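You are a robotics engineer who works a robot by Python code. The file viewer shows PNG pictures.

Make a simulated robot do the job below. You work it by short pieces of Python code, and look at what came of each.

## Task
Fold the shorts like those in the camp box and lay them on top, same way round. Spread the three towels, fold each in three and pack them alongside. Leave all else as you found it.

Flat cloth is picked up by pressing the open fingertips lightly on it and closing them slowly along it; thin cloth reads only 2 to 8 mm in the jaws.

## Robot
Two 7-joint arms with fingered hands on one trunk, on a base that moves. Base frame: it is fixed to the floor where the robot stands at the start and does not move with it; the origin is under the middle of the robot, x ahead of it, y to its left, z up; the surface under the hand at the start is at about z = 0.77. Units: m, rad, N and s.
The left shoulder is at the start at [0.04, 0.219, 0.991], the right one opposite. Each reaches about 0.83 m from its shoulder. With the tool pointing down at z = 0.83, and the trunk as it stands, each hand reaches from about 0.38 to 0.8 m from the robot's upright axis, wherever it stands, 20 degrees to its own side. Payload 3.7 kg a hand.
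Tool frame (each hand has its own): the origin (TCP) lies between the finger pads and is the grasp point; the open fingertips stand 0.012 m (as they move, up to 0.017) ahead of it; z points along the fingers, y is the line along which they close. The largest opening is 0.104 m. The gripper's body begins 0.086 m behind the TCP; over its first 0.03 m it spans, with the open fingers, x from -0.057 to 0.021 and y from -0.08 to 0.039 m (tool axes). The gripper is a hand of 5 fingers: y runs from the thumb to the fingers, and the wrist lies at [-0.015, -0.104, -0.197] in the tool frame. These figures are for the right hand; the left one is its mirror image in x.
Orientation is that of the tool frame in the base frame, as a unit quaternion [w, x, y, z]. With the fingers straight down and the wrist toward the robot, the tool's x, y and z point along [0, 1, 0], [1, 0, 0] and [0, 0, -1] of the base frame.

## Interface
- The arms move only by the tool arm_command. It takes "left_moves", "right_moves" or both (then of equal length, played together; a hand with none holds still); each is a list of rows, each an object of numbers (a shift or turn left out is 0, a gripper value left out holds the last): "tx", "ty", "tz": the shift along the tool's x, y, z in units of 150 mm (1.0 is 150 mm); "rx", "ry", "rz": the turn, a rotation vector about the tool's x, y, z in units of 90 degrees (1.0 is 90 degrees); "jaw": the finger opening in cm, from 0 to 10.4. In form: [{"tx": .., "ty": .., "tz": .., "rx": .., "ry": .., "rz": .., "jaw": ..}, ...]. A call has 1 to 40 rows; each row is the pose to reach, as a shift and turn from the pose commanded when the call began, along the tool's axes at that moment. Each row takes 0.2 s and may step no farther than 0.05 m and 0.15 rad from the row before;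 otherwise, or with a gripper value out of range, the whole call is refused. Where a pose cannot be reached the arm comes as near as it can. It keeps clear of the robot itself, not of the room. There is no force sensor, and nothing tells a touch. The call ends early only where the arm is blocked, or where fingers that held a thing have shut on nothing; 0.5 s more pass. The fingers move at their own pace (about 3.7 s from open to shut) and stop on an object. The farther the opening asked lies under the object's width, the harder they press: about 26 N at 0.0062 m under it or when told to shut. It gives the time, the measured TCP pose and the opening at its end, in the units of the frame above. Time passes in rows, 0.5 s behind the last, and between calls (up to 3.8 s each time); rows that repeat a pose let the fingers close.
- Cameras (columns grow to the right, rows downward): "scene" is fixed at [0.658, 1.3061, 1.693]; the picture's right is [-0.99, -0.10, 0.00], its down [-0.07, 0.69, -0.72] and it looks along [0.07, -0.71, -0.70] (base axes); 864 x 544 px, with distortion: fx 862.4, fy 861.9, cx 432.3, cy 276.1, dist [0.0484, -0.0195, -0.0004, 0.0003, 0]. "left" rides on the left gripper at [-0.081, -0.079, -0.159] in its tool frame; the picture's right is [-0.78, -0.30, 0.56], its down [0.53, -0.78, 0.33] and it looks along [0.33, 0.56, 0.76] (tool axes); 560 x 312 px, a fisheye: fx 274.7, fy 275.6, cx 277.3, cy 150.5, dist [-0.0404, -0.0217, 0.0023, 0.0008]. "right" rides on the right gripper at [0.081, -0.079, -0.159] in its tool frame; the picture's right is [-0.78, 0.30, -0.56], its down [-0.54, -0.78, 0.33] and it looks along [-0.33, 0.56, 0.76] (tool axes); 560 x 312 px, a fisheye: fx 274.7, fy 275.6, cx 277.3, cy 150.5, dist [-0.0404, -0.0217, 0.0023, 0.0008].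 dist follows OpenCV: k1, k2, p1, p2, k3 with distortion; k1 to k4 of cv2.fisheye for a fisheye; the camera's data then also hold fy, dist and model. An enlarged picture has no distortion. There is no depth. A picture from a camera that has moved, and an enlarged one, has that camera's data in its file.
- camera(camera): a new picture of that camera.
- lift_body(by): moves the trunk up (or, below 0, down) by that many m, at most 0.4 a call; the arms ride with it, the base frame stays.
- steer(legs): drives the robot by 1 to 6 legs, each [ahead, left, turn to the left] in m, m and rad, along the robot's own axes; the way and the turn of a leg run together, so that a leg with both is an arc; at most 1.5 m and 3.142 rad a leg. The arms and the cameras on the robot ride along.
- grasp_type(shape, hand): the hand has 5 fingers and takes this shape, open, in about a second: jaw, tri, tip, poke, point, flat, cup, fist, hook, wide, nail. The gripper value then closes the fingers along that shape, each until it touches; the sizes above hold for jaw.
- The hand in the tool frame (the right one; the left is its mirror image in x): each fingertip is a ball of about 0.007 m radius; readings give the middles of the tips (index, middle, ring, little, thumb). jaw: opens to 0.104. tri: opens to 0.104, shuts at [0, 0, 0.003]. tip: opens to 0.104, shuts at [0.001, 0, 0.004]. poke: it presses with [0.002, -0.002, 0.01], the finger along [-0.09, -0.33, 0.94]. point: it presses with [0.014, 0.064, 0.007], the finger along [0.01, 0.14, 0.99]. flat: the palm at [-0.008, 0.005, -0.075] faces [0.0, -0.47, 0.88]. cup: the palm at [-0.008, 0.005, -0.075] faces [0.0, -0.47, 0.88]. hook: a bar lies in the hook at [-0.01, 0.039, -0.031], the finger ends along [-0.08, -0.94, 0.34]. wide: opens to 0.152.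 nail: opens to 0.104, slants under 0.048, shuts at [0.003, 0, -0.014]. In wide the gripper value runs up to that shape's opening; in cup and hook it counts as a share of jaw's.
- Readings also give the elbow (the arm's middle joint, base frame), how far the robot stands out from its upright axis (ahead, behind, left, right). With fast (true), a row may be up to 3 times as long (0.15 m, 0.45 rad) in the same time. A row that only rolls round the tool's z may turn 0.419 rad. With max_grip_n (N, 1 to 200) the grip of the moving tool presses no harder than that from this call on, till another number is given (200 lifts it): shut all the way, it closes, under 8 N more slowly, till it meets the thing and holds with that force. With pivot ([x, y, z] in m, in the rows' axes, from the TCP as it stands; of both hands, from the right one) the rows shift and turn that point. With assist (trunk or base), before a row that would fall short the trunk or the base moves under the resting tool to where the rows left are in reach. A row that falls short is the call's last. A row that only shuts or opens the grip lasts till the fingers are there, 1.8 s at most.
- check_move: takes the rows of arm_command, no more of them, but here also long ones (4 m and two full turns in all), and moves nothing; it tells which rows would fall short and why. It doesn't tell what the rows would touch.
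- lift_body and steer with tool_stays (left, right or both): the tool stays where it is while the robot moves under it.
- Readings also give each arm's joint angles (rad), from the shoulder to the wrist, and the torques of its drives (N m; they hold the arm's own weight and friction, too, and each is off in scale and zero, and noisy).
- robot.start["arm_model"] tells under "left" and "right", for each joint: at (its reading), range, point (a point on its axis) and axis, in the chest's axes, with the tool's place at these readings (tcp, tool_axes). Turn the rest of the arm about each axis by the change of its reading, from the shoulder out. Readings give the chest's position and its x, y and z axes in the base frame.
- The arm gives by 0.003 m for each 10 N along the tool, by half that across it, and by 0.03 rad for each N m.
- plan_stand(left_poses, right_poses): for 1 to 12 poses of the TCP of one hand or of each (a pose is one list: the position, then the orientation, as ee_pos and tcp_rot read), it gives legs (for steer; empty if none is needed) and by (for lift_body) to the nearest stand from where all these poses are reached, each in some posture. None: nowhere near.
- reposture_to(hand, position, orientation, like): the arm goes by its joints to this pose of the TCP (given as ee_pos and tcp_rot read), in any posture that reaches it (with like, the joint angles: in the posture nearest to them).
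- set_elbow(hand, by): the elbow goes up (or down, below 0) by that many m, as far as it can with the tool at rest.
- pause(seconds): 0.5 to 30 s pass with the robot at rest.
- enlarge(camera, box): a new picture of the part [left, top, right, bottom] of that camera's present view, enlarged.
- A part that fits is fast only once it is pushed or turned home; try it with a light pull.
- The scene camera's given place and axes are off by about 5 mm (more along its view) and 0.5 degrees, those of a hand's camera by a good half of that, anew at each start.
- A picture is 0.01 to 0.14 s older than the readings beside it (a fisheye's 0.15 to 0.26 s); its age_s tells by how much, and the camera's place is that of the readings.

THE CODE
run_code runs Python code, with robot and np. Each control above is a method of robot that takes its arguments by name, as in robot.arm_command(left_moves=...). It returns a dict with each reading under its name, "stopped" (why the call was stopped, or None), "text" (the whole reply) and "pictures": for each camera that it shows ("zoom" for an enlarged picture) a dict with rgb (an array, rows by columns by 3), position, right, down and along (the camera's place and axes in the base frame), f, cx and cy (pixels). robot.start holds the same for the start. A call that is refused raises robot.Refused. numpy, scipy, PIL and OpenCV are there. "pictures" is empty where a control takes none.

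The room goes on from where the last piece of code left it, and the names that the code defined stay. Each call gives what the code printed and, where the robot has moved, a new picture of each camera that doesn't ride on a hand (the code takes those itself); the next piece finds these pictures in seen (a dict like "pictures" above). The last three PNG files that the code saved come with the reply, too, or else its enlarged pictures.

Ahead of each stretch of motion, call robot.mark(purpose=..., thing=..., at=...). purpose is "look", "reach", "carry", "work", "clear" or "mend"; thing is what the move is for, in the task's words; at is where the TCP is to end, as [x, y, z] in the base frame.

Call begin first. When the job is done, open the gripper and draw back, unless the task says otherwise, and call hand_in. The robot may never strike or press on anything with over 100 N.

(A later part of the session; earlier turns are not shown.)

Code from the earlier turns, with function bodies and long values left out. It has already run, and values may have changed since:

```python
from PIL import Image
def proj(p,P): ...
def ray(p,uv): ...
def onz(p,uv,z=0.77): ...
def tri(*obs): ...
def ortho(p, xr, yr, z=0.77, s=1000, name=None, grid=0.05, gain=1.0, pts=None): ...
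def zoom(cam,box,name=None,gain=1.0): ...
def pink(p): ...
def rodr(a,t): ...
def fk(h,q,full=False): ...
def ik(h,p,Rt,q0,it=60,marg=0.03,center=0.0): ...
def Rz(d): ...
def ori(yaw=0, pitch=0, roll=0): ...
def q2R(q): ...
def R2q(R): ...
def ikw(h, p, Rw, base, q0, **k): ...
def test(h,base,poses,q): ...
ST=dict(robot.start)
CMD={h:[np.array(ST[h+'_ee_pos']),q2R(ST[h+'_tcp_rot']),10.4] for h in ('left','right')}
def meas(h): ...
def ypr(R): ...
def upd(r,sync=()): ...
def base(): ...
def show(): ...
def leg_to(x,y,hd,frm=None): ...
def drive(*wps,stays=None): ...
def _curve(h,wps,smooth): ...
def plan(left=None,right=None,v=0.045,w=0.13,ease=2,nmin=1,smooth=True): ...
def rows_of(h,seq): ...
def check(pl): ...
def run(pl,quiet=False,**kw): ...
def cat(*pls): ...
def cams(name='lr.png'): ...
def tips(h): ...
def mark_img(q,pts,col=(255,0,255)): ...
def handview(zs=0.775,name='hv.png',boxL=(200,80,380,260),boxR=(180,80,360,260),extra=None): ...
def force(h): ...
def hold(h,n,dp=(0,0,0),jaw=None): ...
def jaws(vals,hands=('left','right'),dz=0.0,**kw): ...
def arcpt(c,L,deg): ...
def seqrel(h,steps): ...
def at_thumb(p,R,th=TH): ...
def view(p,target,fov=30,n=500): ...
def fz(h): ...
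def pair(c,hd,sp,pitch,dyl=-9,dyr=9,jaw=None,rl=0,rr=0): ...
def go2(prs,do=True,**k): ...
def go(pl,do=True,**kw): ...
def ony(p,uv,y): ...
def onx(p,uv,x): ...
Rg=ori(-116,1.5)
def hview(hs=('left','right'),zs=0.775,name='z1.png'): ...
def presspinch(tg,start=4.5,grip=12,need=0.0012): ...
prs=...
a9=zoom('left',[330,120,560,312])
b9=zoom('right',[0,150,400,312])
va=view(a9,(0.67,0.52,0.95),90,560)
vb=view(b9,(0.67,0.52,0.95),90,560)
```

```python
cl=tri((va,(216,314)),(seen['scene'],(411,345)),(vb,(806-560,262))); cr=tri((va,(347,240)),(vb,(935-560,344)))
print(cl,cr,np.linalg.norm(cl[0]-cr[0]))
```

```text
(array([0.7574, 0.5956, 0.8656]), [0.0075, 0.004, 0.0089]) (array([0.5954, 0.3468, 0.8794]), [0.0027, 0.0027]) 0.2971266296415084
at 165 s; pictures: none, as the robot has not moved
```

```python
drive((0.243,0.70,-3)); show()
def lay_prs(yc,xf,drop,sp,hd=-3,zend=0.787):
    # xf: where the hands are when the lower edge touches
    f=np.array([np.cos(np.radians(hd)),np.sin(np.radians(hd))]); c0=np.array([xf,yc]); zt=0.774+drop
    P=lambda back,z:(*(c0-back*f),z)
    return [pair(P(0.10,zt+0.06),hd,sp-0.004,40,-20,20),pair(P(0.0,zt+0.02),hd,sp,44,-16,16),pair(P(0.015,zt-0.005),hd,sp,41,-17,17),pair(P(0.06,zt-0.04),hd,sp,34,-20,20),
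            pair(P(0.20,zt-0.175),hd,sp,20,-28,28),pair(P(drop-0.085,0.855),hd,sp,7,-38,38),pair(P(drop-0.025,zend+0.01),hd,sp,2,-42,42)]
prs=lay_prs(0.69,0.968,0.40,0.245)
go2(prs,v=[0.04,0.03,0.015,0.025,0.035,0.035,0.025])
L11,R11=cams()
```

```text
t 167.2 stopped None base [ 0.245  0.7   -3.438  1.102] out [0.5, 0.38, 0.55, 0.48]
l [0.7178 0.8517 1.2689] [-31.4  31.7  -0.1] w 0.002 d [0. 0. 0.] q [ 1.95  0.99 -1.    1.9   1.49 -1.27  0.55] elb [0.48 1.16 1.18]
r [0.7041 0.617  1.2701] [24.8 31.9 -0.1] w 0.0068 d [0. 0. 0.] q [ 2.2   0.74 -1.32  1.91  1.37 -1.18  0.89] elb [0.46 0.27 1.25]
rows 28 OK
t 174.6 stopped None base [ 0.244  0.7   -3.438  1.103] out [0.41, 0.38, 0.56, 0.53]
l [0.6005 0.8322 0.7966] [-45.    1.9  -0.2] w 0.002 d [ 0.6  0.2 -0.4] q [ 1.07  1.18 -1.51  2.39  0.74 -0.87  0.68] elb [0.43 1.19 1.04]
r [0.5876 0.5881 0.7968] [38.9  1.8  0.1] w 0.0059 d [ 0.5  0.8 -0.2] q [ 1.36  0.94 -1.83  2.38  0.6  -0.93  1.01] elb [0.46 0.22 1.06]
at 175 s; pictures: scene, lr.png
```

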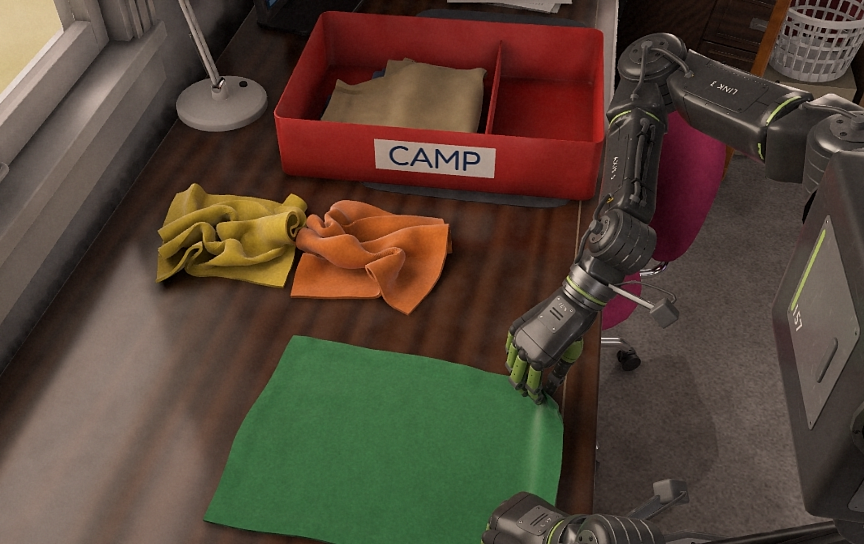

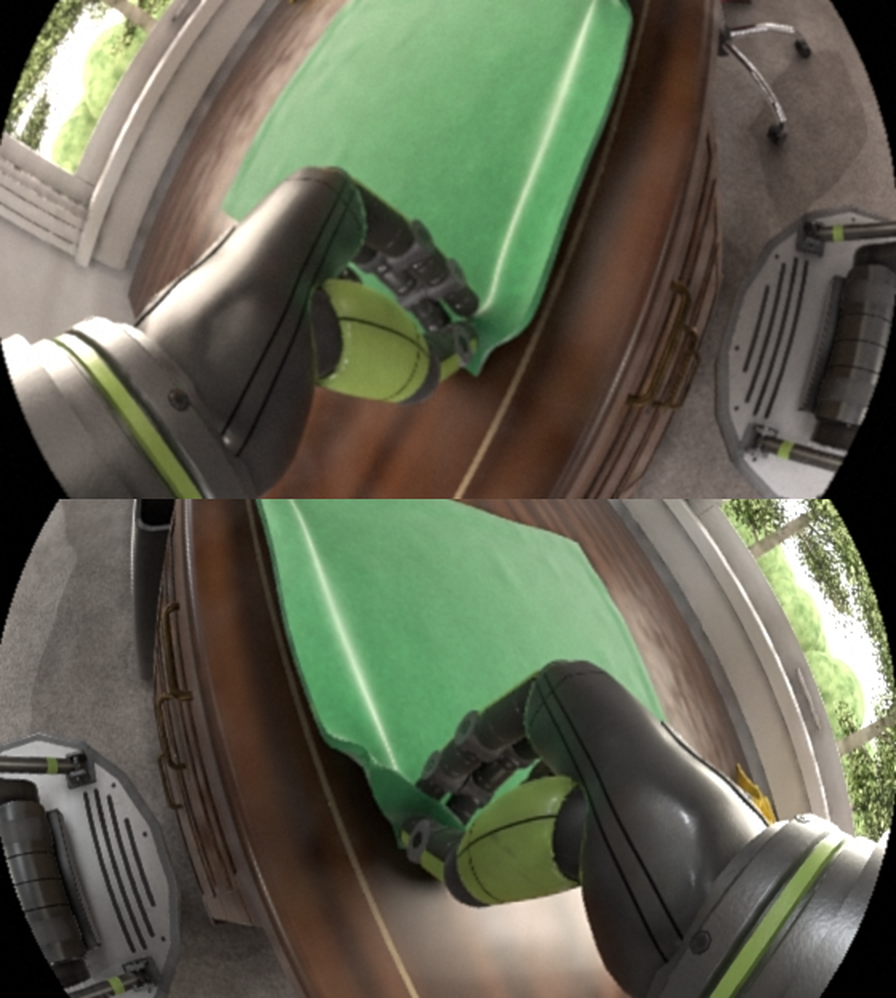

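```python
S_=seen['scene']; print(onz(S_,(293,336),0.773),onz(S_,(204,519),0.773))
robot.mark(purpose='clear',thing='green towel',at=[0.60,0.58,0.85])
def release_flat(dz0=-0.009):
    steps=[((0,0,dz0*0.7),None,2.0),((0,0,dz0),None,3.2),((0,0,dz0),None,4.0),((0,0,dz0+0.001),None,4.0),((0,0,dz0+0.004),None,4.0),((0,0,dz0+0.012),None,4.0),((0.002,0,dz0+0.028),None,4.0)]
    return {h:seqrel(h,steps) for h in CMD}
def chain(pl,**k):
    """continue a plan with further waypoints, without stopping"""
    old={h:list(CMD[h]) for h in CMD}
    for h,s in pl.items(): CMD[h]=[np.array(s[-1][0]),s[-1][1],s[-1][2]]
    p2=plan(**k)
    for h in old: CMD[h]=old[h]
    return cat(pl,p2)
prs=[pair((0.66,0.705,0.875),-3,0.25,3,-30,30,4.0),pair((0.84,0.68,0.875),-4,0.25,3,-6,6,4.0)]
pl=chain(release_flat(),left=[p[0] for p in prs],right=[p[1] for p in prs],ease=1)
go(pl)
L12,R12=cams()
ortho(seen['scene'],(0.48,1.05),(0.45,0.95),z=0.773,s=1300,name='o1.png',gain=1.3)
```

```text
[0.9392 0.5105 0.773 ] [0.9803 0.8044 0.773 ]
rows 15 OK
t 178.7 stopped None base [ 0.246  0.7   -3.438  1.102] out [0.66, 0.38, 0.46, 0.45]
l [0.8494 0.8055 0.8755] [-10.    3.1   0.1] w 0.0389 d [0.7 0.8 0.5] q [ 1.37  0.65 -1.4   1.62  0.87 -1.18  0.93] elb [0.56 1.08 1.05]
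r [0.8317 0.5554 0.8748] [2.3 3.  0.3] w 0.0412 d [ 0.4  0.1 -0.2] q [ 1.56  0.59 -1.66  1.63  0.93 -1.1   1.13] elb [0.54 0.3  1.1 ]
at 179 s; pictures: scene, lr.png, o1.png
```

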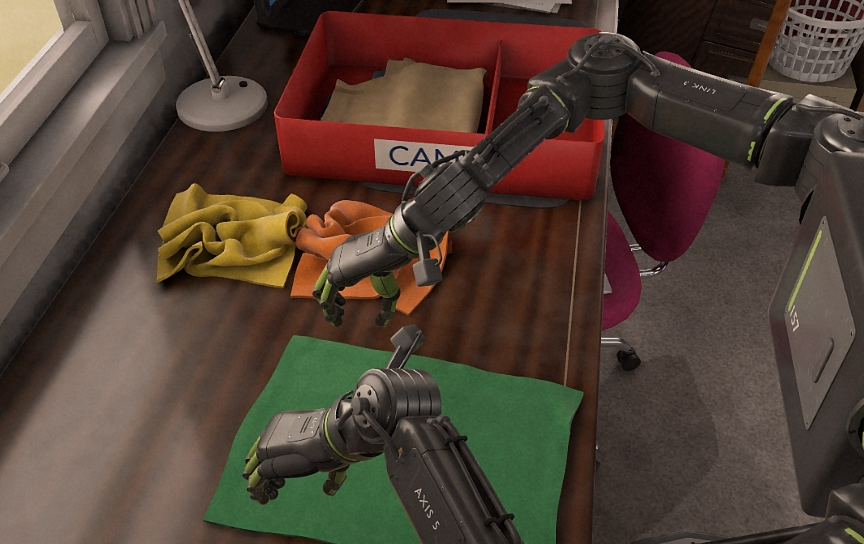

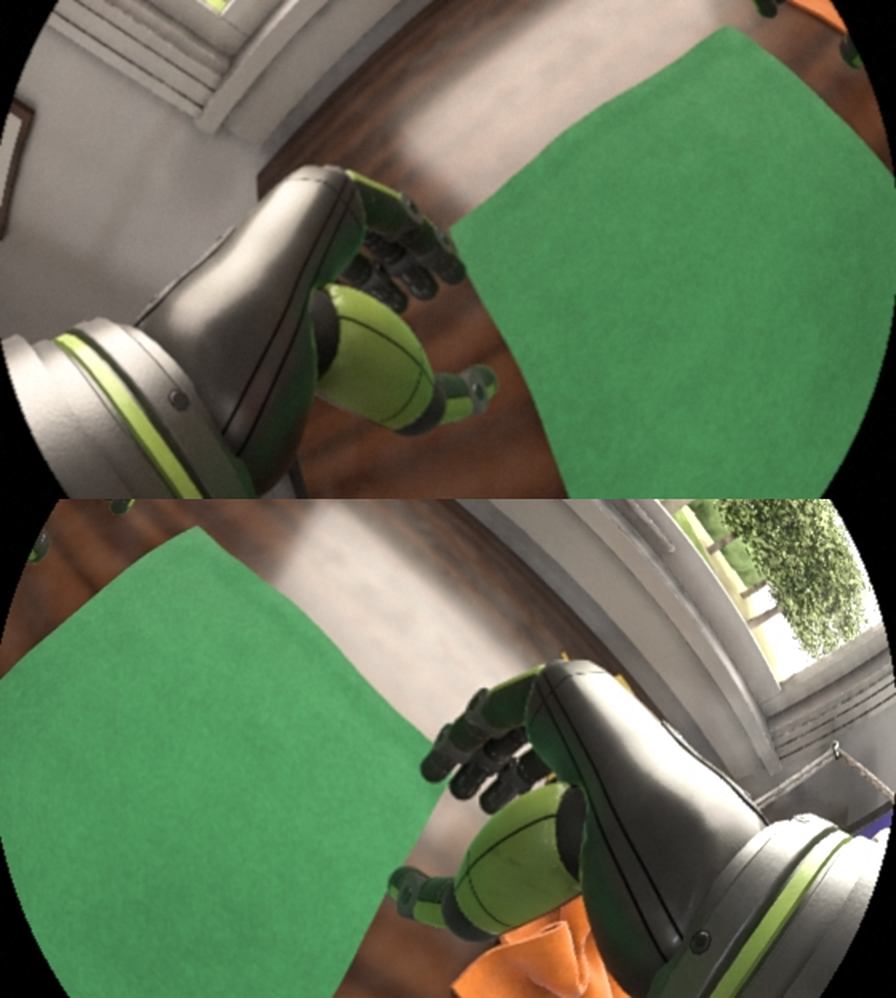

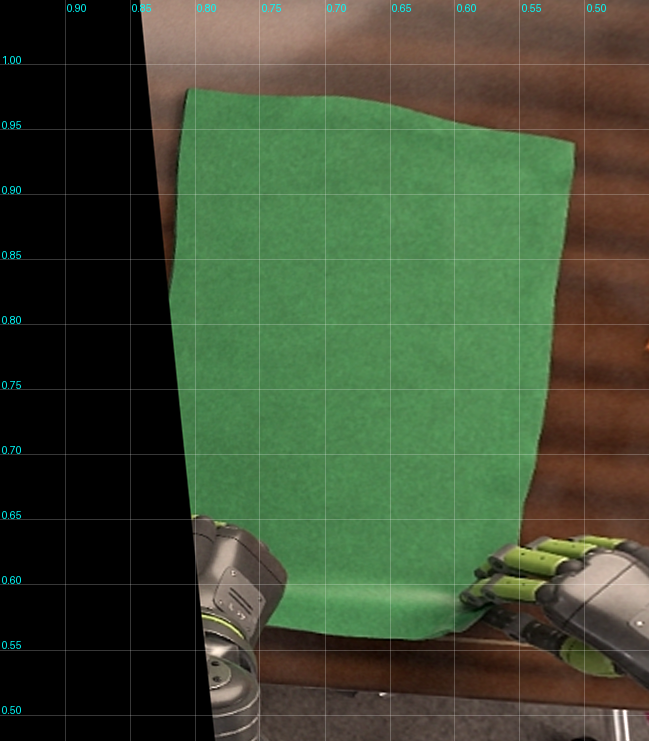

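```python
S_=seen['scene']; NR=onz(S_,(583,392),0.773); print('NR',NR,onz(S_,(557,540),0.773))
print('FL',onz(L12,(449/1.6,231/1.6),0.773),onz(R12,(196/1.6,(526-499)/1.6),0.773),'FR',onz(L12,(727/1.6,25/1.6),0.773))
wl=zoom('left',[300,120,560,312]); wr=zoom('right',[0,150,400,312])
A=ortho(wl,(0.48,1.05),(0.45,0.95),z=0.773,s=1000); Bq=ortho(wr,(0.48,1.05),(0.45,0.95),z=0.773,s=1000)
Image.fromarray(np.hstack([np.array(A),np.array(Bq)])).save('o1.png')
```

```text
NR [0.5309 0.5693 0.773 ] [0.566  0.7894 0.773 ]
FL [0.9807 0.8127 0.773 ] [0.982  0.8043 0.773 ] FR [0.9406 0.5174 0.773 ]
at 179 s; pictures: o1.png
```

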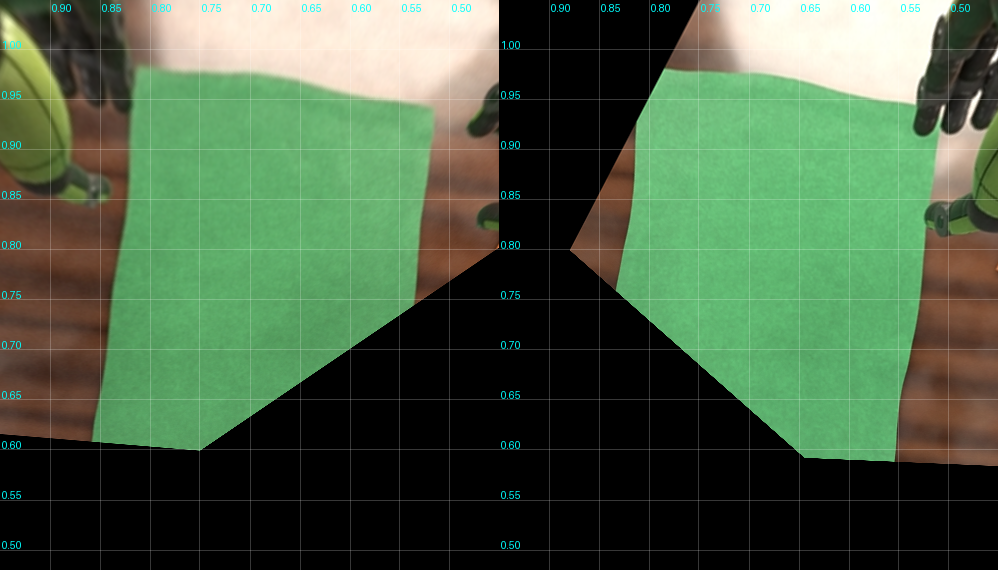

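```python
hd=-8.0; f=np.array([np.cos(np.radians(hd)),np.sin(np.radians(hd)),0]); l=np.array([-f[1],f[0],0])
FR=np.array([0.939,0.5105,0]);FL=np.array([0.981,0.811,0])
gR=FR-0.036*f+0.026*l; gL=FL-0.036*f-0.026*l
robot.mark(purpose='reach',thing='green towel',at=[float(gR[0]),float(gR[1]),0.783])
RL=ori(hd-2,1.2);RR=ori(hd+2,1.2)
go(plan(left=[(gL+[-0.015,0,0.835],RL,4.3),(gL+[0,0,0.802],RL,4.3)],right=[(gR+[-0.015,0,0.835],RR,4.3),(gR+[0,0,0.802],RR,4.3)],v=0.035,ease=1))
HV=hview()
```

```text
rows 5 OK
t 180.3 stopped None base [ 0.247  0.7   -3.438  1.102] out [0.76, 0.38, 0.38, 0.39]
l [0.9428 0.7909 0.802 ] [-10.1   1.4   0. ] w 0.0425 d [1.1 0.6 0. ] q [ 1.3   0.35 -1.39  0.98  0.93 -0.92  0.63] elb [0.59 0.99 1.02]
r [0.908  0.5413 0.8027] [-5.8  1.2 -0. ] w 0.0428 d [1.  0.  0.7] q [ 1.43  0.38 -1.68  1.13  0.94 -0.96  1.05] elb [0.57 0.36 1.06]
at 180 s; pictures: scene, z1.png
```

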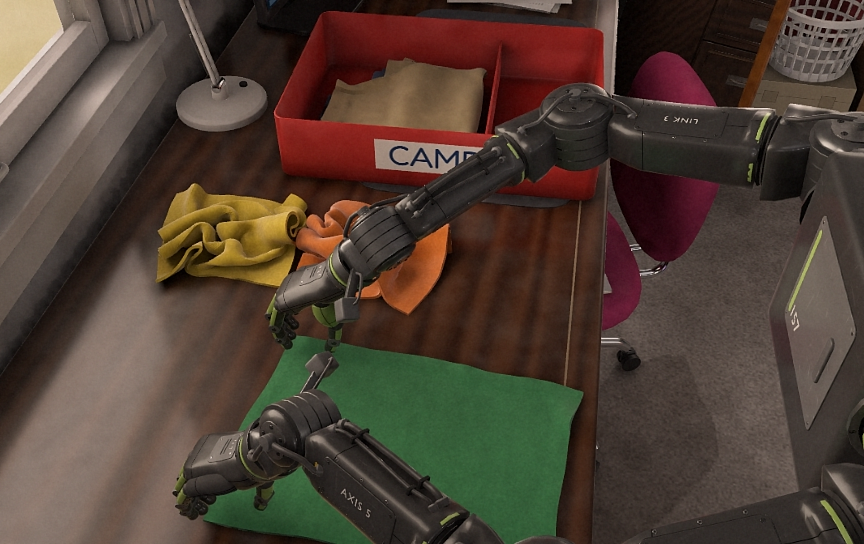

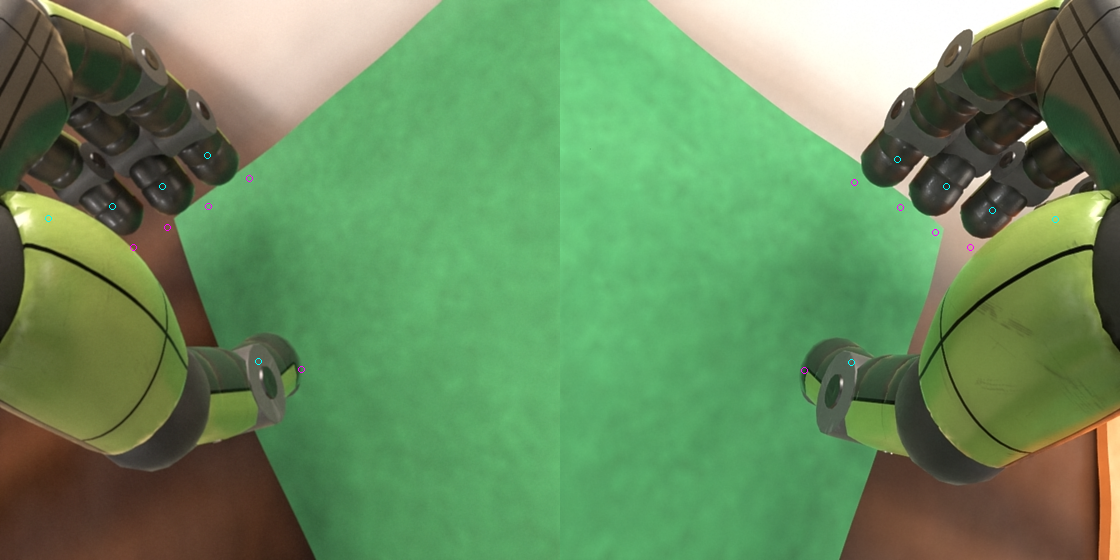

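```python
presspinch({'left':(gL+[-0.001,0,0.7785],RL),'right':(gR+[-0.001,0,0.778],RR)},start=4.3,grip=11)
HV=hview()
```

```text
give {'left': np.float64(4.9), 'right': np.float64(4.3)} {'left': np.float64(0.7834), 'right': np.float64(0.7823)}
t 183.5 stopped None base [ 0.246  0.7   -3.438  1.102] out [0.75, 0.38, 0.37, 0.38]
l [0.943  0.79   0.7813] [-10.2   1.7  -0.1] w 0.0187 d [ 2.3 -0.3  3.3] q [ 1.28  0.34 -1.43  0.94  0.94 -0.86  0.64] elb [0.59 0.99 1.02]
r [0.9076 0.5421 0.781 ] [-5.8  1.5  0.1] w 0.016 d [1.6 0.8 3.5] q [ 1.39  0.36 -1.69  1.1   0.91 -0.92  1.07] elb [0.56 0.37 1.05]
left [[-0.005, 0.0125, 0.0037], [0.011, 0.0143, 0.0014], [0.0271, 0.0122, 0.0008], [0.0425, 0.013, -0.012], [-0.0013, -0.0077, -0.0002]]
right [[0.0061, 0.0116, 0.003], [-0.012, 0.0143, 0.0017], [-0.0278, 0.0097, 0.0002], [-0.0435, 0.012, -0.0118], [0.0013, -0.0086, -0.0001]]
at 184 s; pictures: scene, z1.png
```

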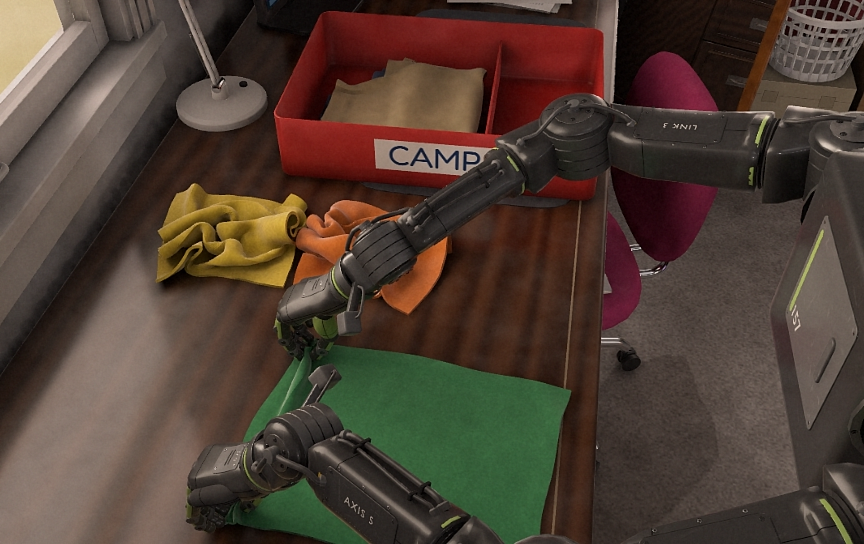

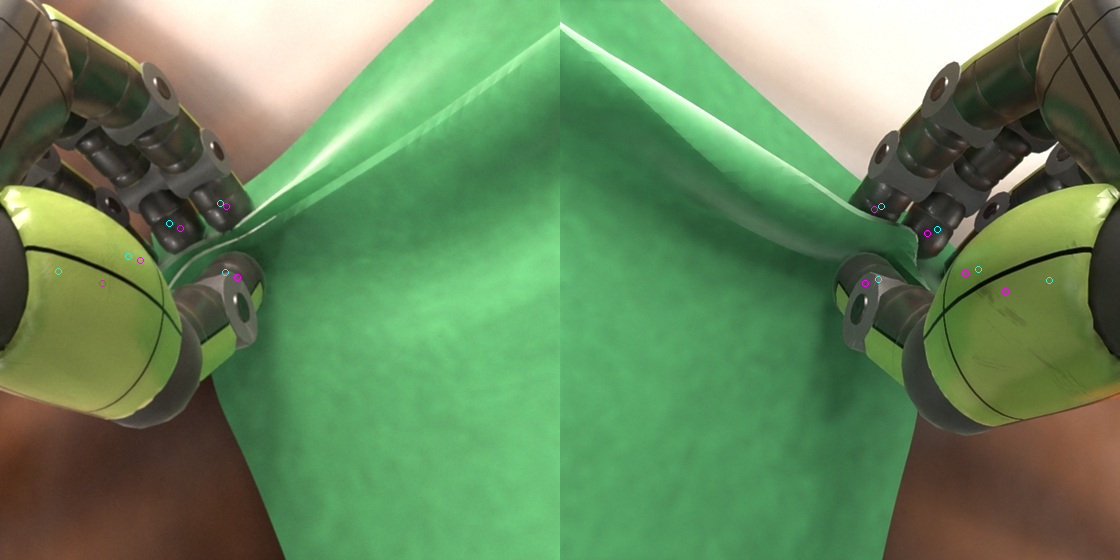

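```python
NR=onz(seen['scene'],(571,389),0.773); print(NR, (NR-np.array([0.5309,0.5693,0.773]))@f)
robot.mark(purpose='work',thing='green towel',at=(gR-0.165*f+[0,0,0.80]).tolist())
def fold_wps(gL,gR,f,dist,hd,dyl,dyr,p_end,z_end=0.80,hgt=0.075,p0=1.2):
    WL=[];WR=[]
    for t,zz,pp in ((0.04,0.80,0.05),(0.22,0.774+0.85*hgt,0.2),(0.5,0.779+hgt,0.5),(0.8,0.782+0.7*hgt,0.82),(1.0,z_end,1.0)):
        pt=p0+(p_end-p0)*pp
        WL.append((gL*[1,1,0]+t*dist*f+[0,0,zz],ori(hd+dyl,pt))); WR.append((gR*[1,1,0]+t*dist*f+[0,0,zz],ori(hd+dyr,pt)))
    return WL,WR
WL,WR=fold_wps(gL,gR,f,-0.165,hd,-2,2,25)
go(plan(left=WL,right=WR,v=0.027,ease=1))
HV=hview()
z_=zoom('scene',[230,320,600,544],'z2.png',1.3)
```

```text
[0.5467 0.5659 0.773 ] 0.016156238857206188
rows 9 OK
t 185.8 stopped None base [ 0.245  0.7   -3.438  1.101] out [0.57, 0.38, 0.51, 0.46]
l [0.7791 0.8138 0.8001] [-10.1  25.2   0. ] w 0.0119 d [0.8 0.6 0.1] q [ 0.98  0.84 -1.45  2.03 -0.   -1.08  1.43] elb [0.5  1.13 0.98]
r [0.7444 0.5651 0.8006] [-5.8 25.2  0.1] w 0.0119 d [0.8 0.9 0.6] q [ 1.29  0.64 -1.85  2.06  0.04 -1.44  1.81] elb [0.52 0.29 1.02]
at 186 s; pictures: scene, z1.png, z2.png
```

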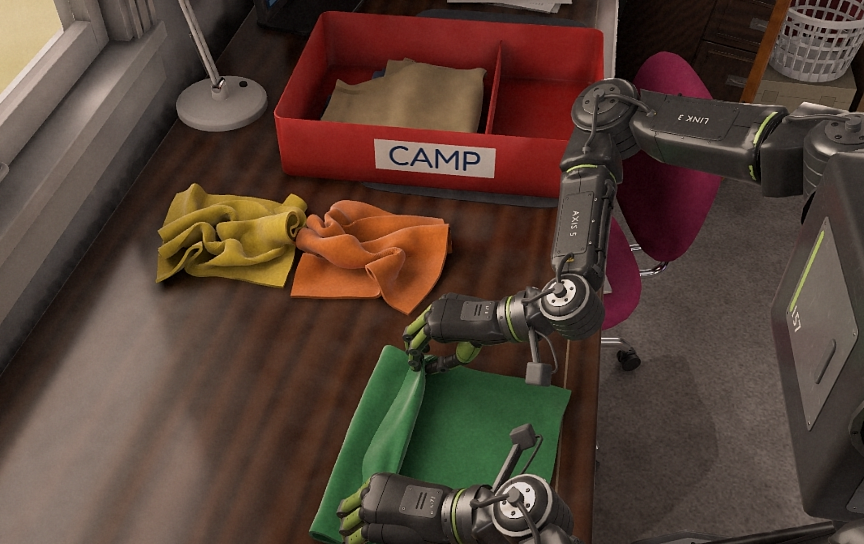

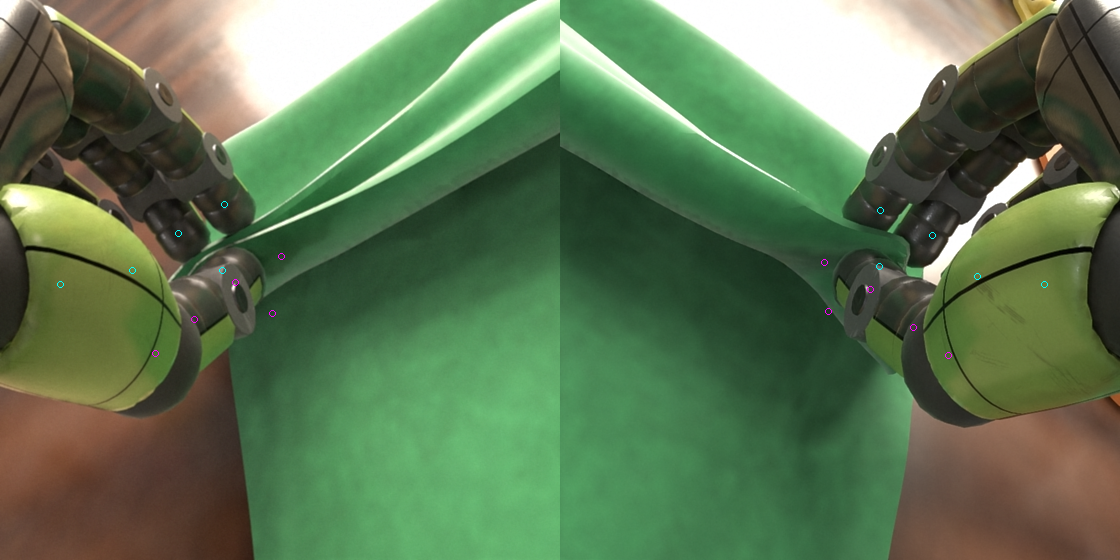

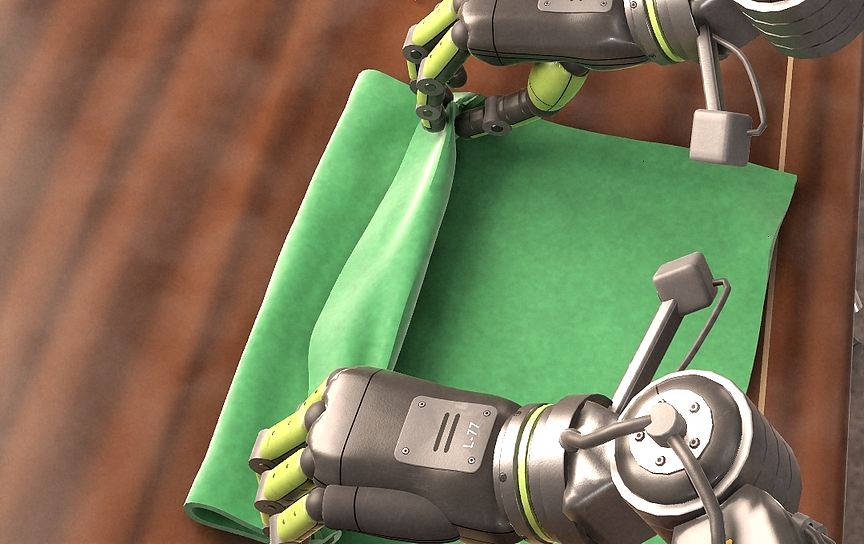

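```python
NR=onz(z_,(796,176),0.773)
for n,uv,z in (('fold R',(362,71),0.78),('fold L',(184,506),0.78),('curl front',(425,275),0.79),('tail',(310,345),0.80)):
    p=onz(z_,uv,z); print(n,p,(p-NR)@f,(p-NR)@l)
print('tcp',(meas('right')[0]-NR)@f,(meas('left')[0]-NR)@f)
```

```text
fold R [0.805  0.5213 0.78  ] 0.2622106578753772 -0.011097797243132201
fold L [0.8526 0.8134 0.78  ] 0.2687200587565966 0.28480434833589063
curl front [0.749  0.6707 0.79  ] 0.1859602782502355 0.12904096394897038
tail [0.802  0.7273 0.8   ] 0.23065108953248956 0.19249836929217357
tcp 0.19614767250414764 0.19589762428071197
at 186 s; pictures: none, as the robot has not moved
```

```python
robot.mark(purpose='clear',thing='green towel',at=(gR-0.2*f+[0,0,0.83]).tolist())
def rel_seq(h,steps,hd):
    p,R,j=CMD[h]; y=ypr(R)[0]; ff=np.array([np.cos(np.radians(hd)),np.sin(np.radians(hd)),0])
    return [(p+d*ff+[0,0,dz],ori(y,pt),jj) for d,dz,pt,jj in steps]
steps=[(0.006,0.0,22,2.5),(0.010,0.001,17,4.0),(0.010,0.002,10,5.0),(0.008,0.003,3,5.0),(0.005,0.003,-3,5.0)]
go({h:rel_seq(h,steps,hd) for h in CMD})
HV=hview()
z_=zoom('scene',[230,320,600,544],'z2.png',1.3)
```

```text
rows 5 OK
t 187.3 stopped None base [ 0.246  0.7   -3.438  1.102] out [0.6, 0.38, 0.48, 0.45]
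l [0.7845 0.8133 0.8035] [-10.   -3.    0.1] w 0.0493 d [1.2 0.8 0.5] q [ 1.25  0.72 -1.45  1.78  0.81 -1.2   1.04] elb [0.54 1.1  1.02]
r [0.7494 0.5641 0.8031] [-6.  -3.2  0.1] w 0.0493 d [0.9 0.6 0.1] q [ 1.44  0.61 -1.72  1.85  0.8  -1.27  1.46] elb [0.53 0.3  1.06]
at 187 s; pictures: scene, z1.png, z2.png
```

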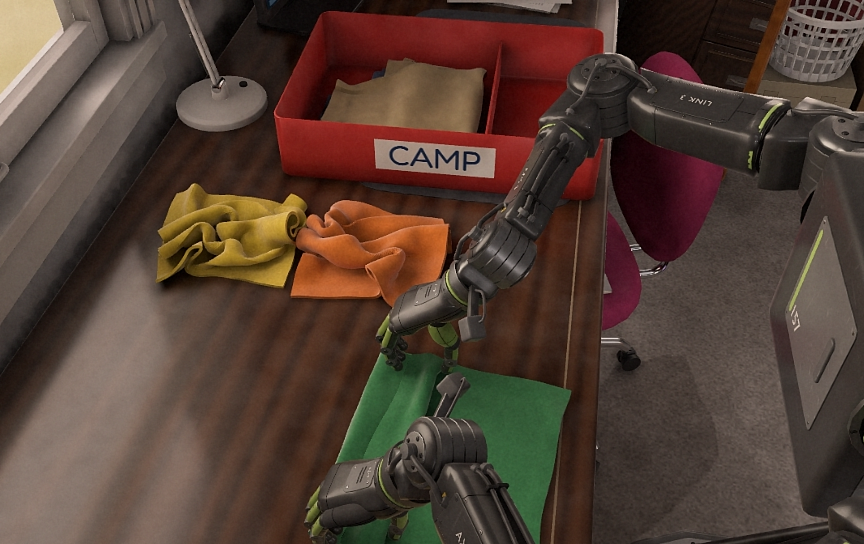

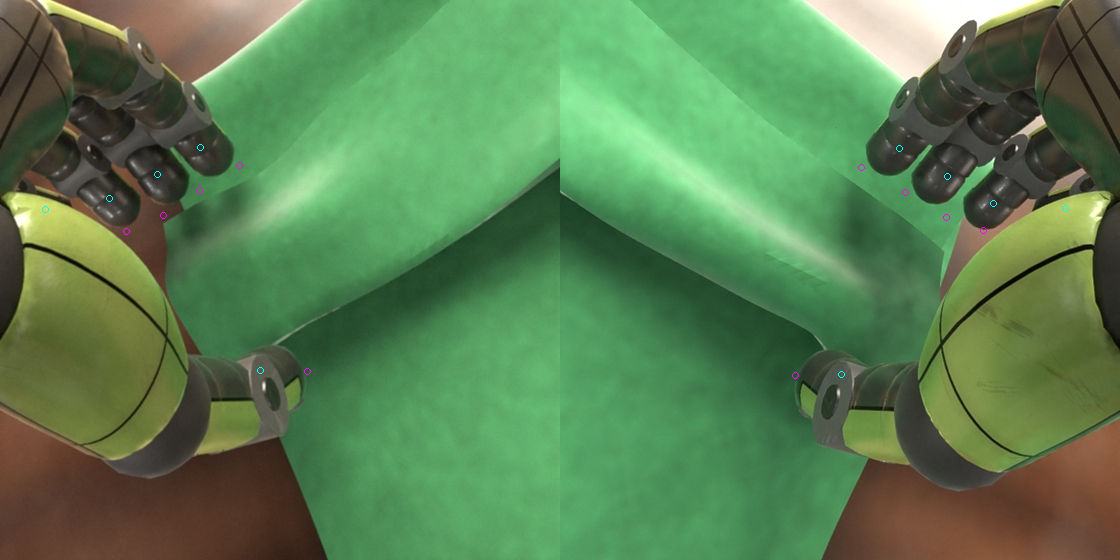

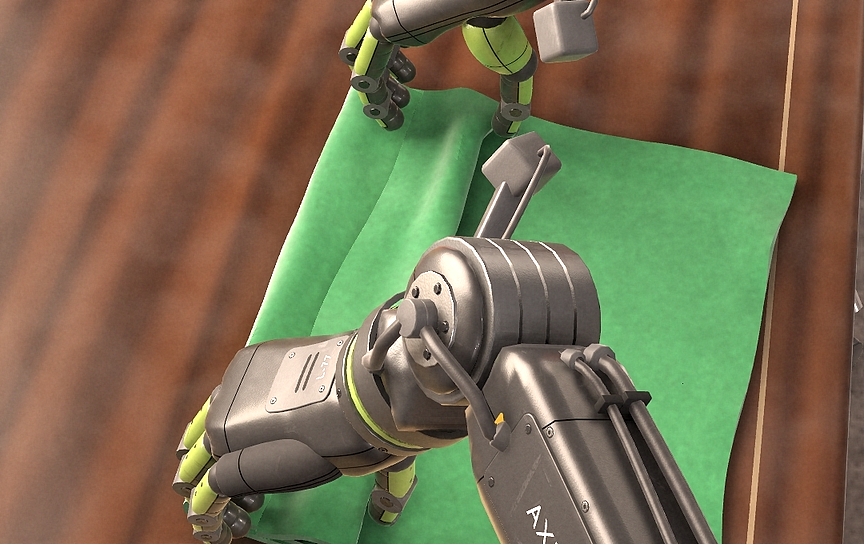

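```python
robot.mark(purpose='work',thing='green towel',at=(gR-0.27*f+[0,0,0.81]).tolist())
def brush(gL,gR,f,hd,pts,dyl=-2,dyr=2,tip='finger',inward=0.008):
    """pts: (offset along f from g, z of tip centre, pitch, jaw)"""
    l=np.array([-f[1],f[0],0]);W={'left':[],'right':[]}
    for d,z,pt,j in pts:
        v=np.array([0,j/200+0.007,0.0035]) if tip=='finger' else np.array([0,-j/200-0.008,0.003])
        for h,g,dy,s in (('left',gL,dyl,-1),('right',gR,dyr,1)):
            R=ori(hd+dy,pt); W[h].append((g*[1,1,0]+d*f+s*inward*l+[0,0,z]-R@v,R,j))
    return W
W=brush(gL,gR,f,hd,[(-0.118,0.795,-17,6.0),(-0.125,0.786,-25,6.5),(-0.235,0.783,-25,6.5),(-0.255,0.80,-20,6.0),(-0.275,0.85,-8,4.3)],inward=0.004)
go(plan(**W,v=[0.02,0.015,0.02,0.025,0.035],ease=1))
L12,R12=cams()
```

```text
rows 12 OK
t 190.2 stopped None base [ 0.245  0.7   -3.438  1.102] out [0.46, 0.38, 0.52, 0.46]
l [0.6427 0.8308 0.8572] [-9.8 -7.8 -0. ] w 0.0407 d [ 1.2  1.4 -0.2] q [ 1.31  0.92 -1.42  2.32  0.93 -1.48  1.27] elb [0.51 1.14 1.05]
r [0.6084 0.5862 0.8583] [-6.1 -8.  -0.1] w 0.043 d [ 0.8 -0.2  0.9] q [ 1.56  0.65 -1.7   2.33  0.97 -1.57  1.76] elb [0.52 0.29 1.1 ]
at 192 s; pictures: scene, lr.png
```

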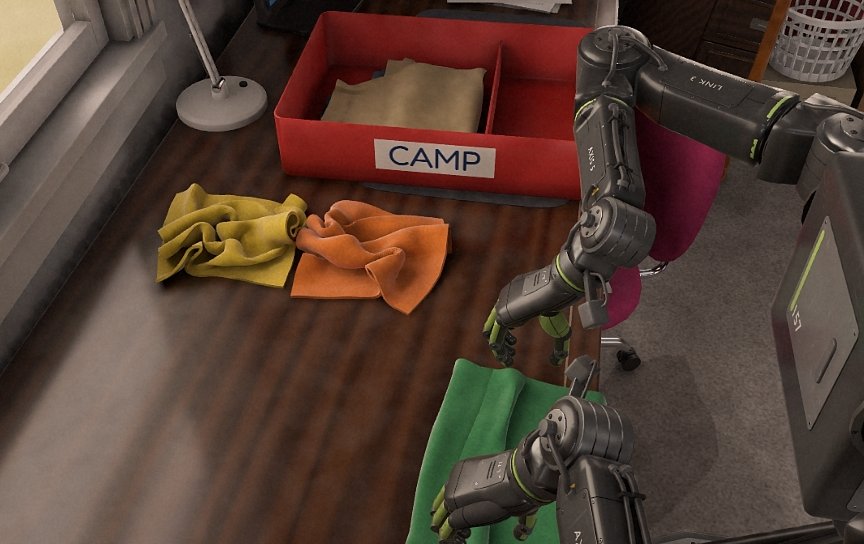

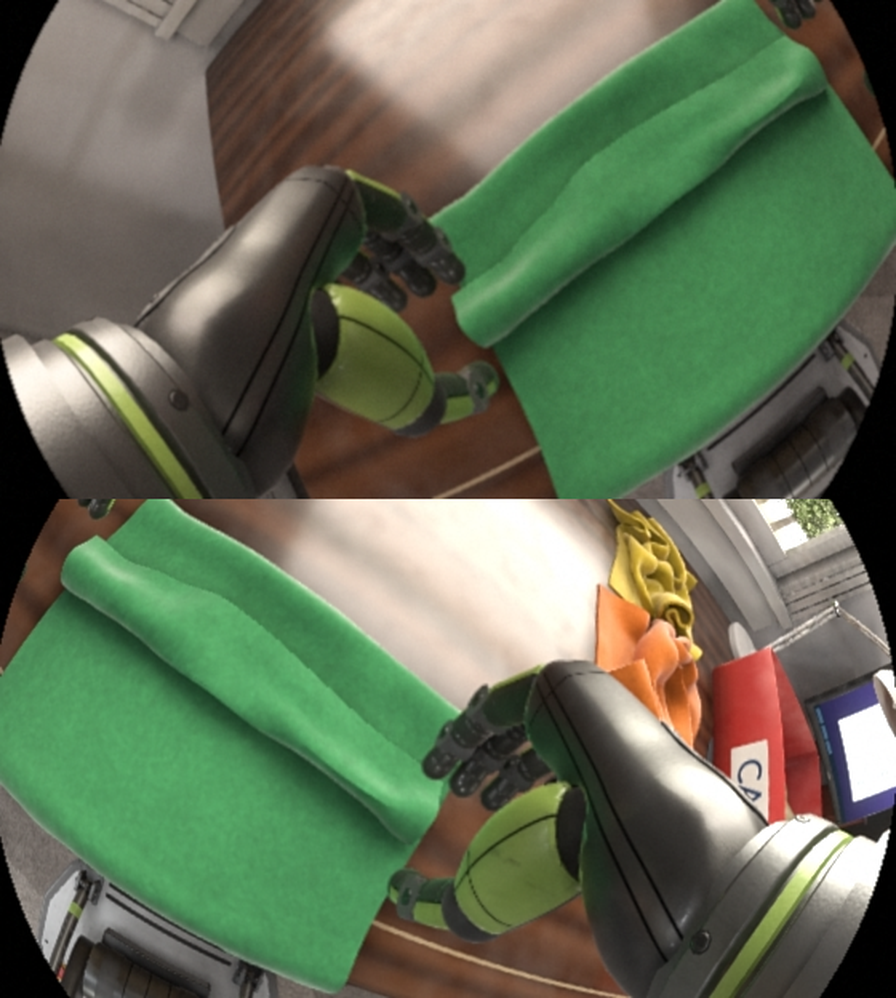

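```python
a=zoom('left',[250,130,370,250]); b=zoom('right',[200,130,320,250]); Image.fromarray(np.hstack([a['rgb'],b['rgb']])).save('z1.png')
A=ortho(L12,(0.45,0.82),(0.5,0.92),z=0.79,s=1300,grid=0.02); Bq=ortho(R12,(0.45,0.82),(0.5,0.92),z=0.79,s=1300,grid=0.02)
Image.fromarray(np.hstack([np.array(A),np.array(Bq)])).save('o1.png')
print('L end',tri((L12,(462/1.6,325/1.6)),(R12,(68/1.6,(560-499)/1.6))),'R end',tri((L12,(818/1.6,62/1.6)),(R12,(432/1.6,(815-499)/1.6))))
```

```text
L end (array([0.6603, 0.8527, 0.7915]), [0.0014, 0.0014]) R end (array([0.6238, 0.5589, 0.7902]), [0.0042, 0.0042])
at 192 s; pictures: z1.png, o1.png
```

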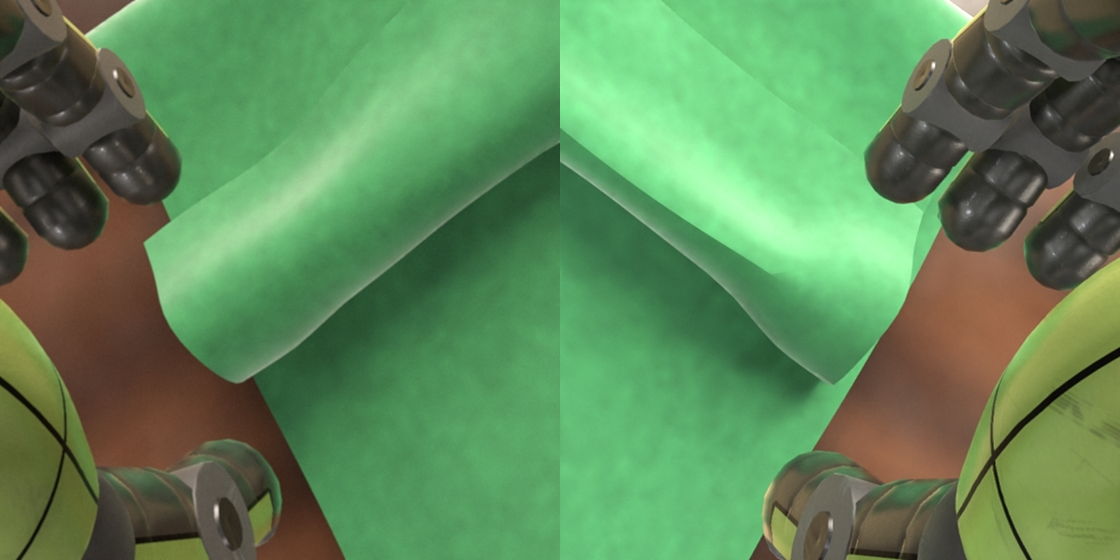

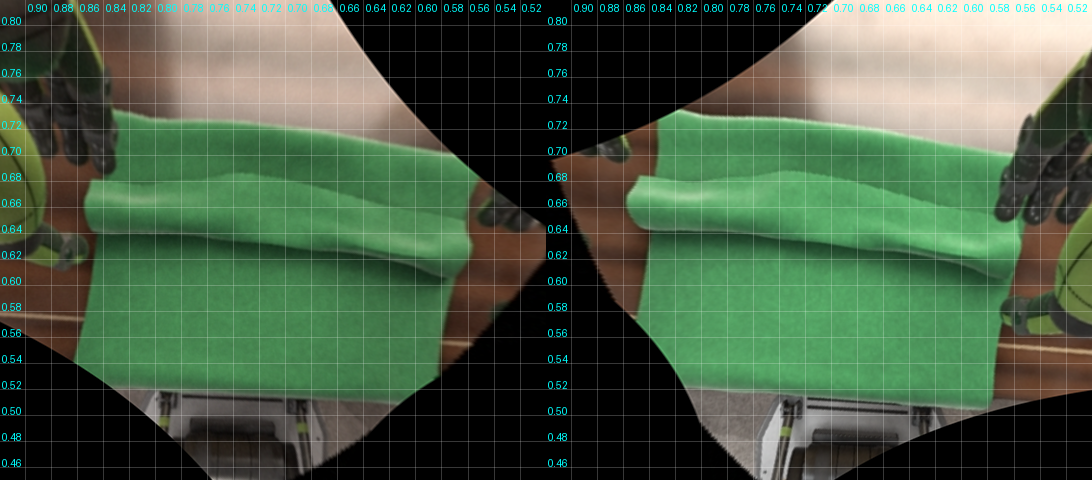

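```python
robot.mark(purpose='mend',thing='green towel',at=[0.625,0.592,0.79])
RL=ori(-8,4);RR=ori(-5,4)
gL=np.array([0.656,0.832,0.0]);gR=np.array([0.625,0.592,0.0])
go(plan(left=[(gL+[0,0,0.82],RL,4.5),(gL+[0,0,0.7895],RL,4.5)],right=[(gR+[0,0,0.82],RR,4.5),(gR+[0,0,0.7885],RR,4.5)],v=[0.03,0.016],ease=1))
jaws([3.5,2.5,1.5,0,0],max_grip_n=11)
HV=hview()
```

```text
rows 5 OK
t 193.1 stopped None base [ 0.245  0.701 -3.438  1.102] out [0.47, 0.38, 0.52, 0.45]
l [0.6567 0.8329 0.7896] [-7.8  3.9 -0.1] w 0.0448 d [0.7 0.9 0.1] q [ 1.09  0.94 -1.55  2.33  0.41 -1.35  1.42] elb [0.49 1.15 1.01]
r [0.6251 0.5927 0.7891] [-4.9  4.1  0. ] w 0.0454 d [0.1 0.7 0.6] q [ 1.4   0.59 -1.91  2.3   0.48 -1.56  1.9 ] elb [0.53 0.3  1.05]
t 195.8 stopped None base [ 0.245  0.7   -3.438  1.102] out [0.46, 0.38, 0.52, 0.45]
l [0.6567 0.8326 0.7898] [-7.8  3.8  0. ] w 0.0155 d [0.7 0.6 0.3] q [ 1.09  0.94 -1.55  2.33  0.41 -1.35  1.42] elb [0.49 1.15 1.01]
r [0.6252 0.5923 0.7894] [-4.9  3.9  0. ] w 0.0153 d [0.2 0.3 0.9] q [ 1.41  0.59 -1.91  2.3   0.48 -1.56  1.9 ] elb [0.53 0.3  1.05]
at 196 s; pictures: scene, z1.png
```

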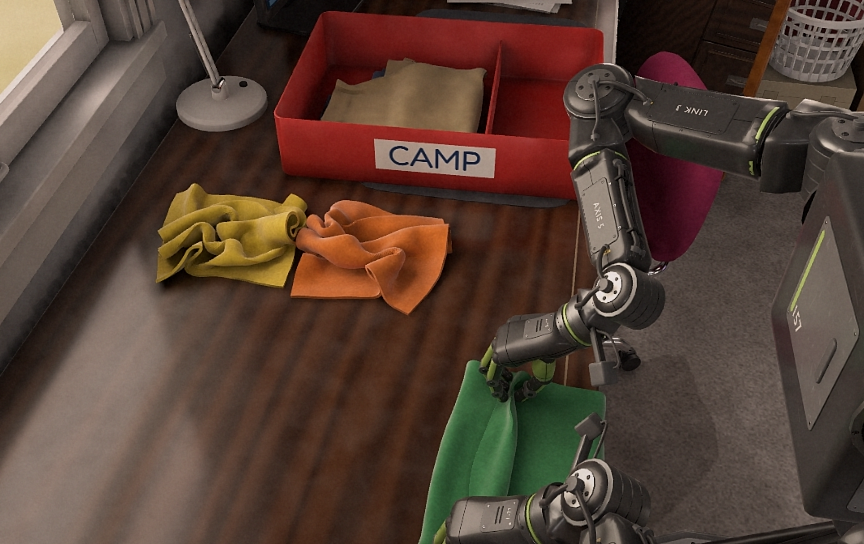

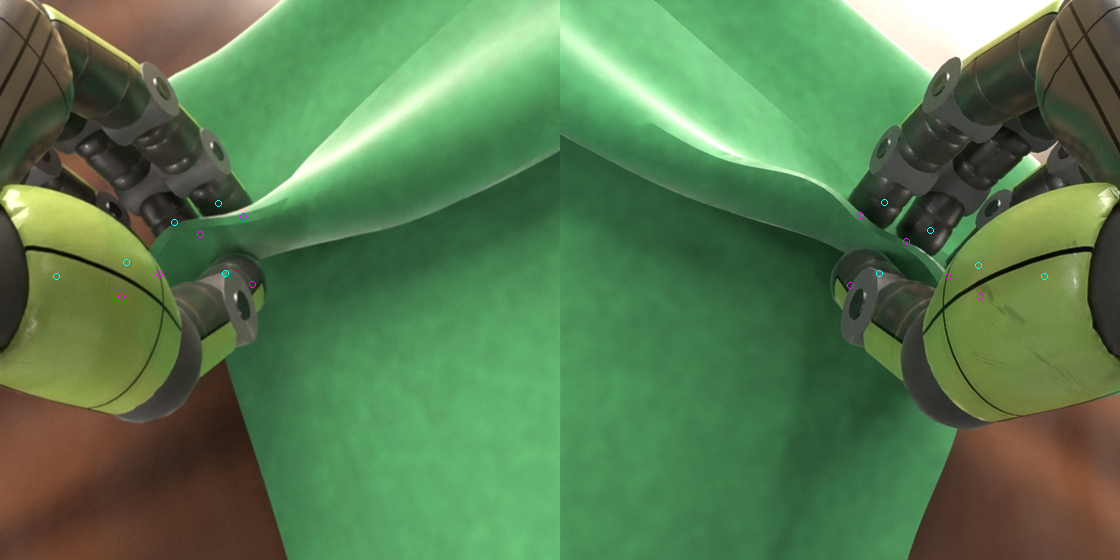

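```python
prs=[pair((0.648,0.711,0.81),-7,0.242,4,-1,1),pair((0.715,0.703,0.86),-6,0.243,3,-1,1),pair((0.80,0.697,0.825),-4,0.245,2,-2,2),pair((0.893,0.692,0.793),-3,0.246,2,-3,3)]
pl=plan(left=[p[0] for p in prs],right=[p[1] for p in prs],v=0.03,ease=1)
go(pl)
steps=[((0,0,-0.006),None,2.2),((0.002,0,-0.008),None,3.5),((0.004,0,-0.008),None,4.5),((0.005,0,-0.006),None,4.5),((0.005,0,0.004),None,4.5),((0.0,0,0.025),None,4.5),((-0.015,0,0.055),None,4.5),((-0.04,0,0.08),None,4.5)]
go({h:seqrel(h,steps) for h in CMD})
L12,R12=cams()
```

```text
rows 11 OK
t 198.5 stopped None base [ 0.247  0.7   -3.438  1.103] out [0.7, 0.38, 0.43, 0.39]
l [0.9003 0.8155 0.7934] [-6.2  2.   0. ] w 0.0103 d [0.9 0.7 0.4] q [ 1.28  0.52 -1.46  1.29  0.82 -0.98  0.91] elb [0.58 1.04 1.02]
r [0.887  0.5698 0.7934] [-0.2  1.9 -0.1] w 0.0101 d [0.4 0.6 0.4] q [ 1.46  0.38 -1.77  1.24  0.92 -0.91  1.11] elb [0.57 0.36 1.07]
rows 8 OK
t 201.2 stopped None base [ 0.246  0.7   -3.438  1.104] out [0.68, 0.38, 0.46, 0.42]
l [0.8599 0.8156 0.8732] [-6.   2.2 -0.1] w 0.0452 d [0.5 0.8 0.2] q [ 1.37  0.63 -1.4   1.57  0.86 -1.2   0.96] elb [0.57 1.07 1.06]
r [0.8462 0.5698 0.8739] [ 0.2  2.1 -0. ] w 0.045 d [-0.4  0.6  0.9] q [ 1.59  0.51 -1.72  1.53  0.97 -1.09  1.16] elb [0.55 0.33 1.11]
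at 201 s; pictures: scene, lr.png
```

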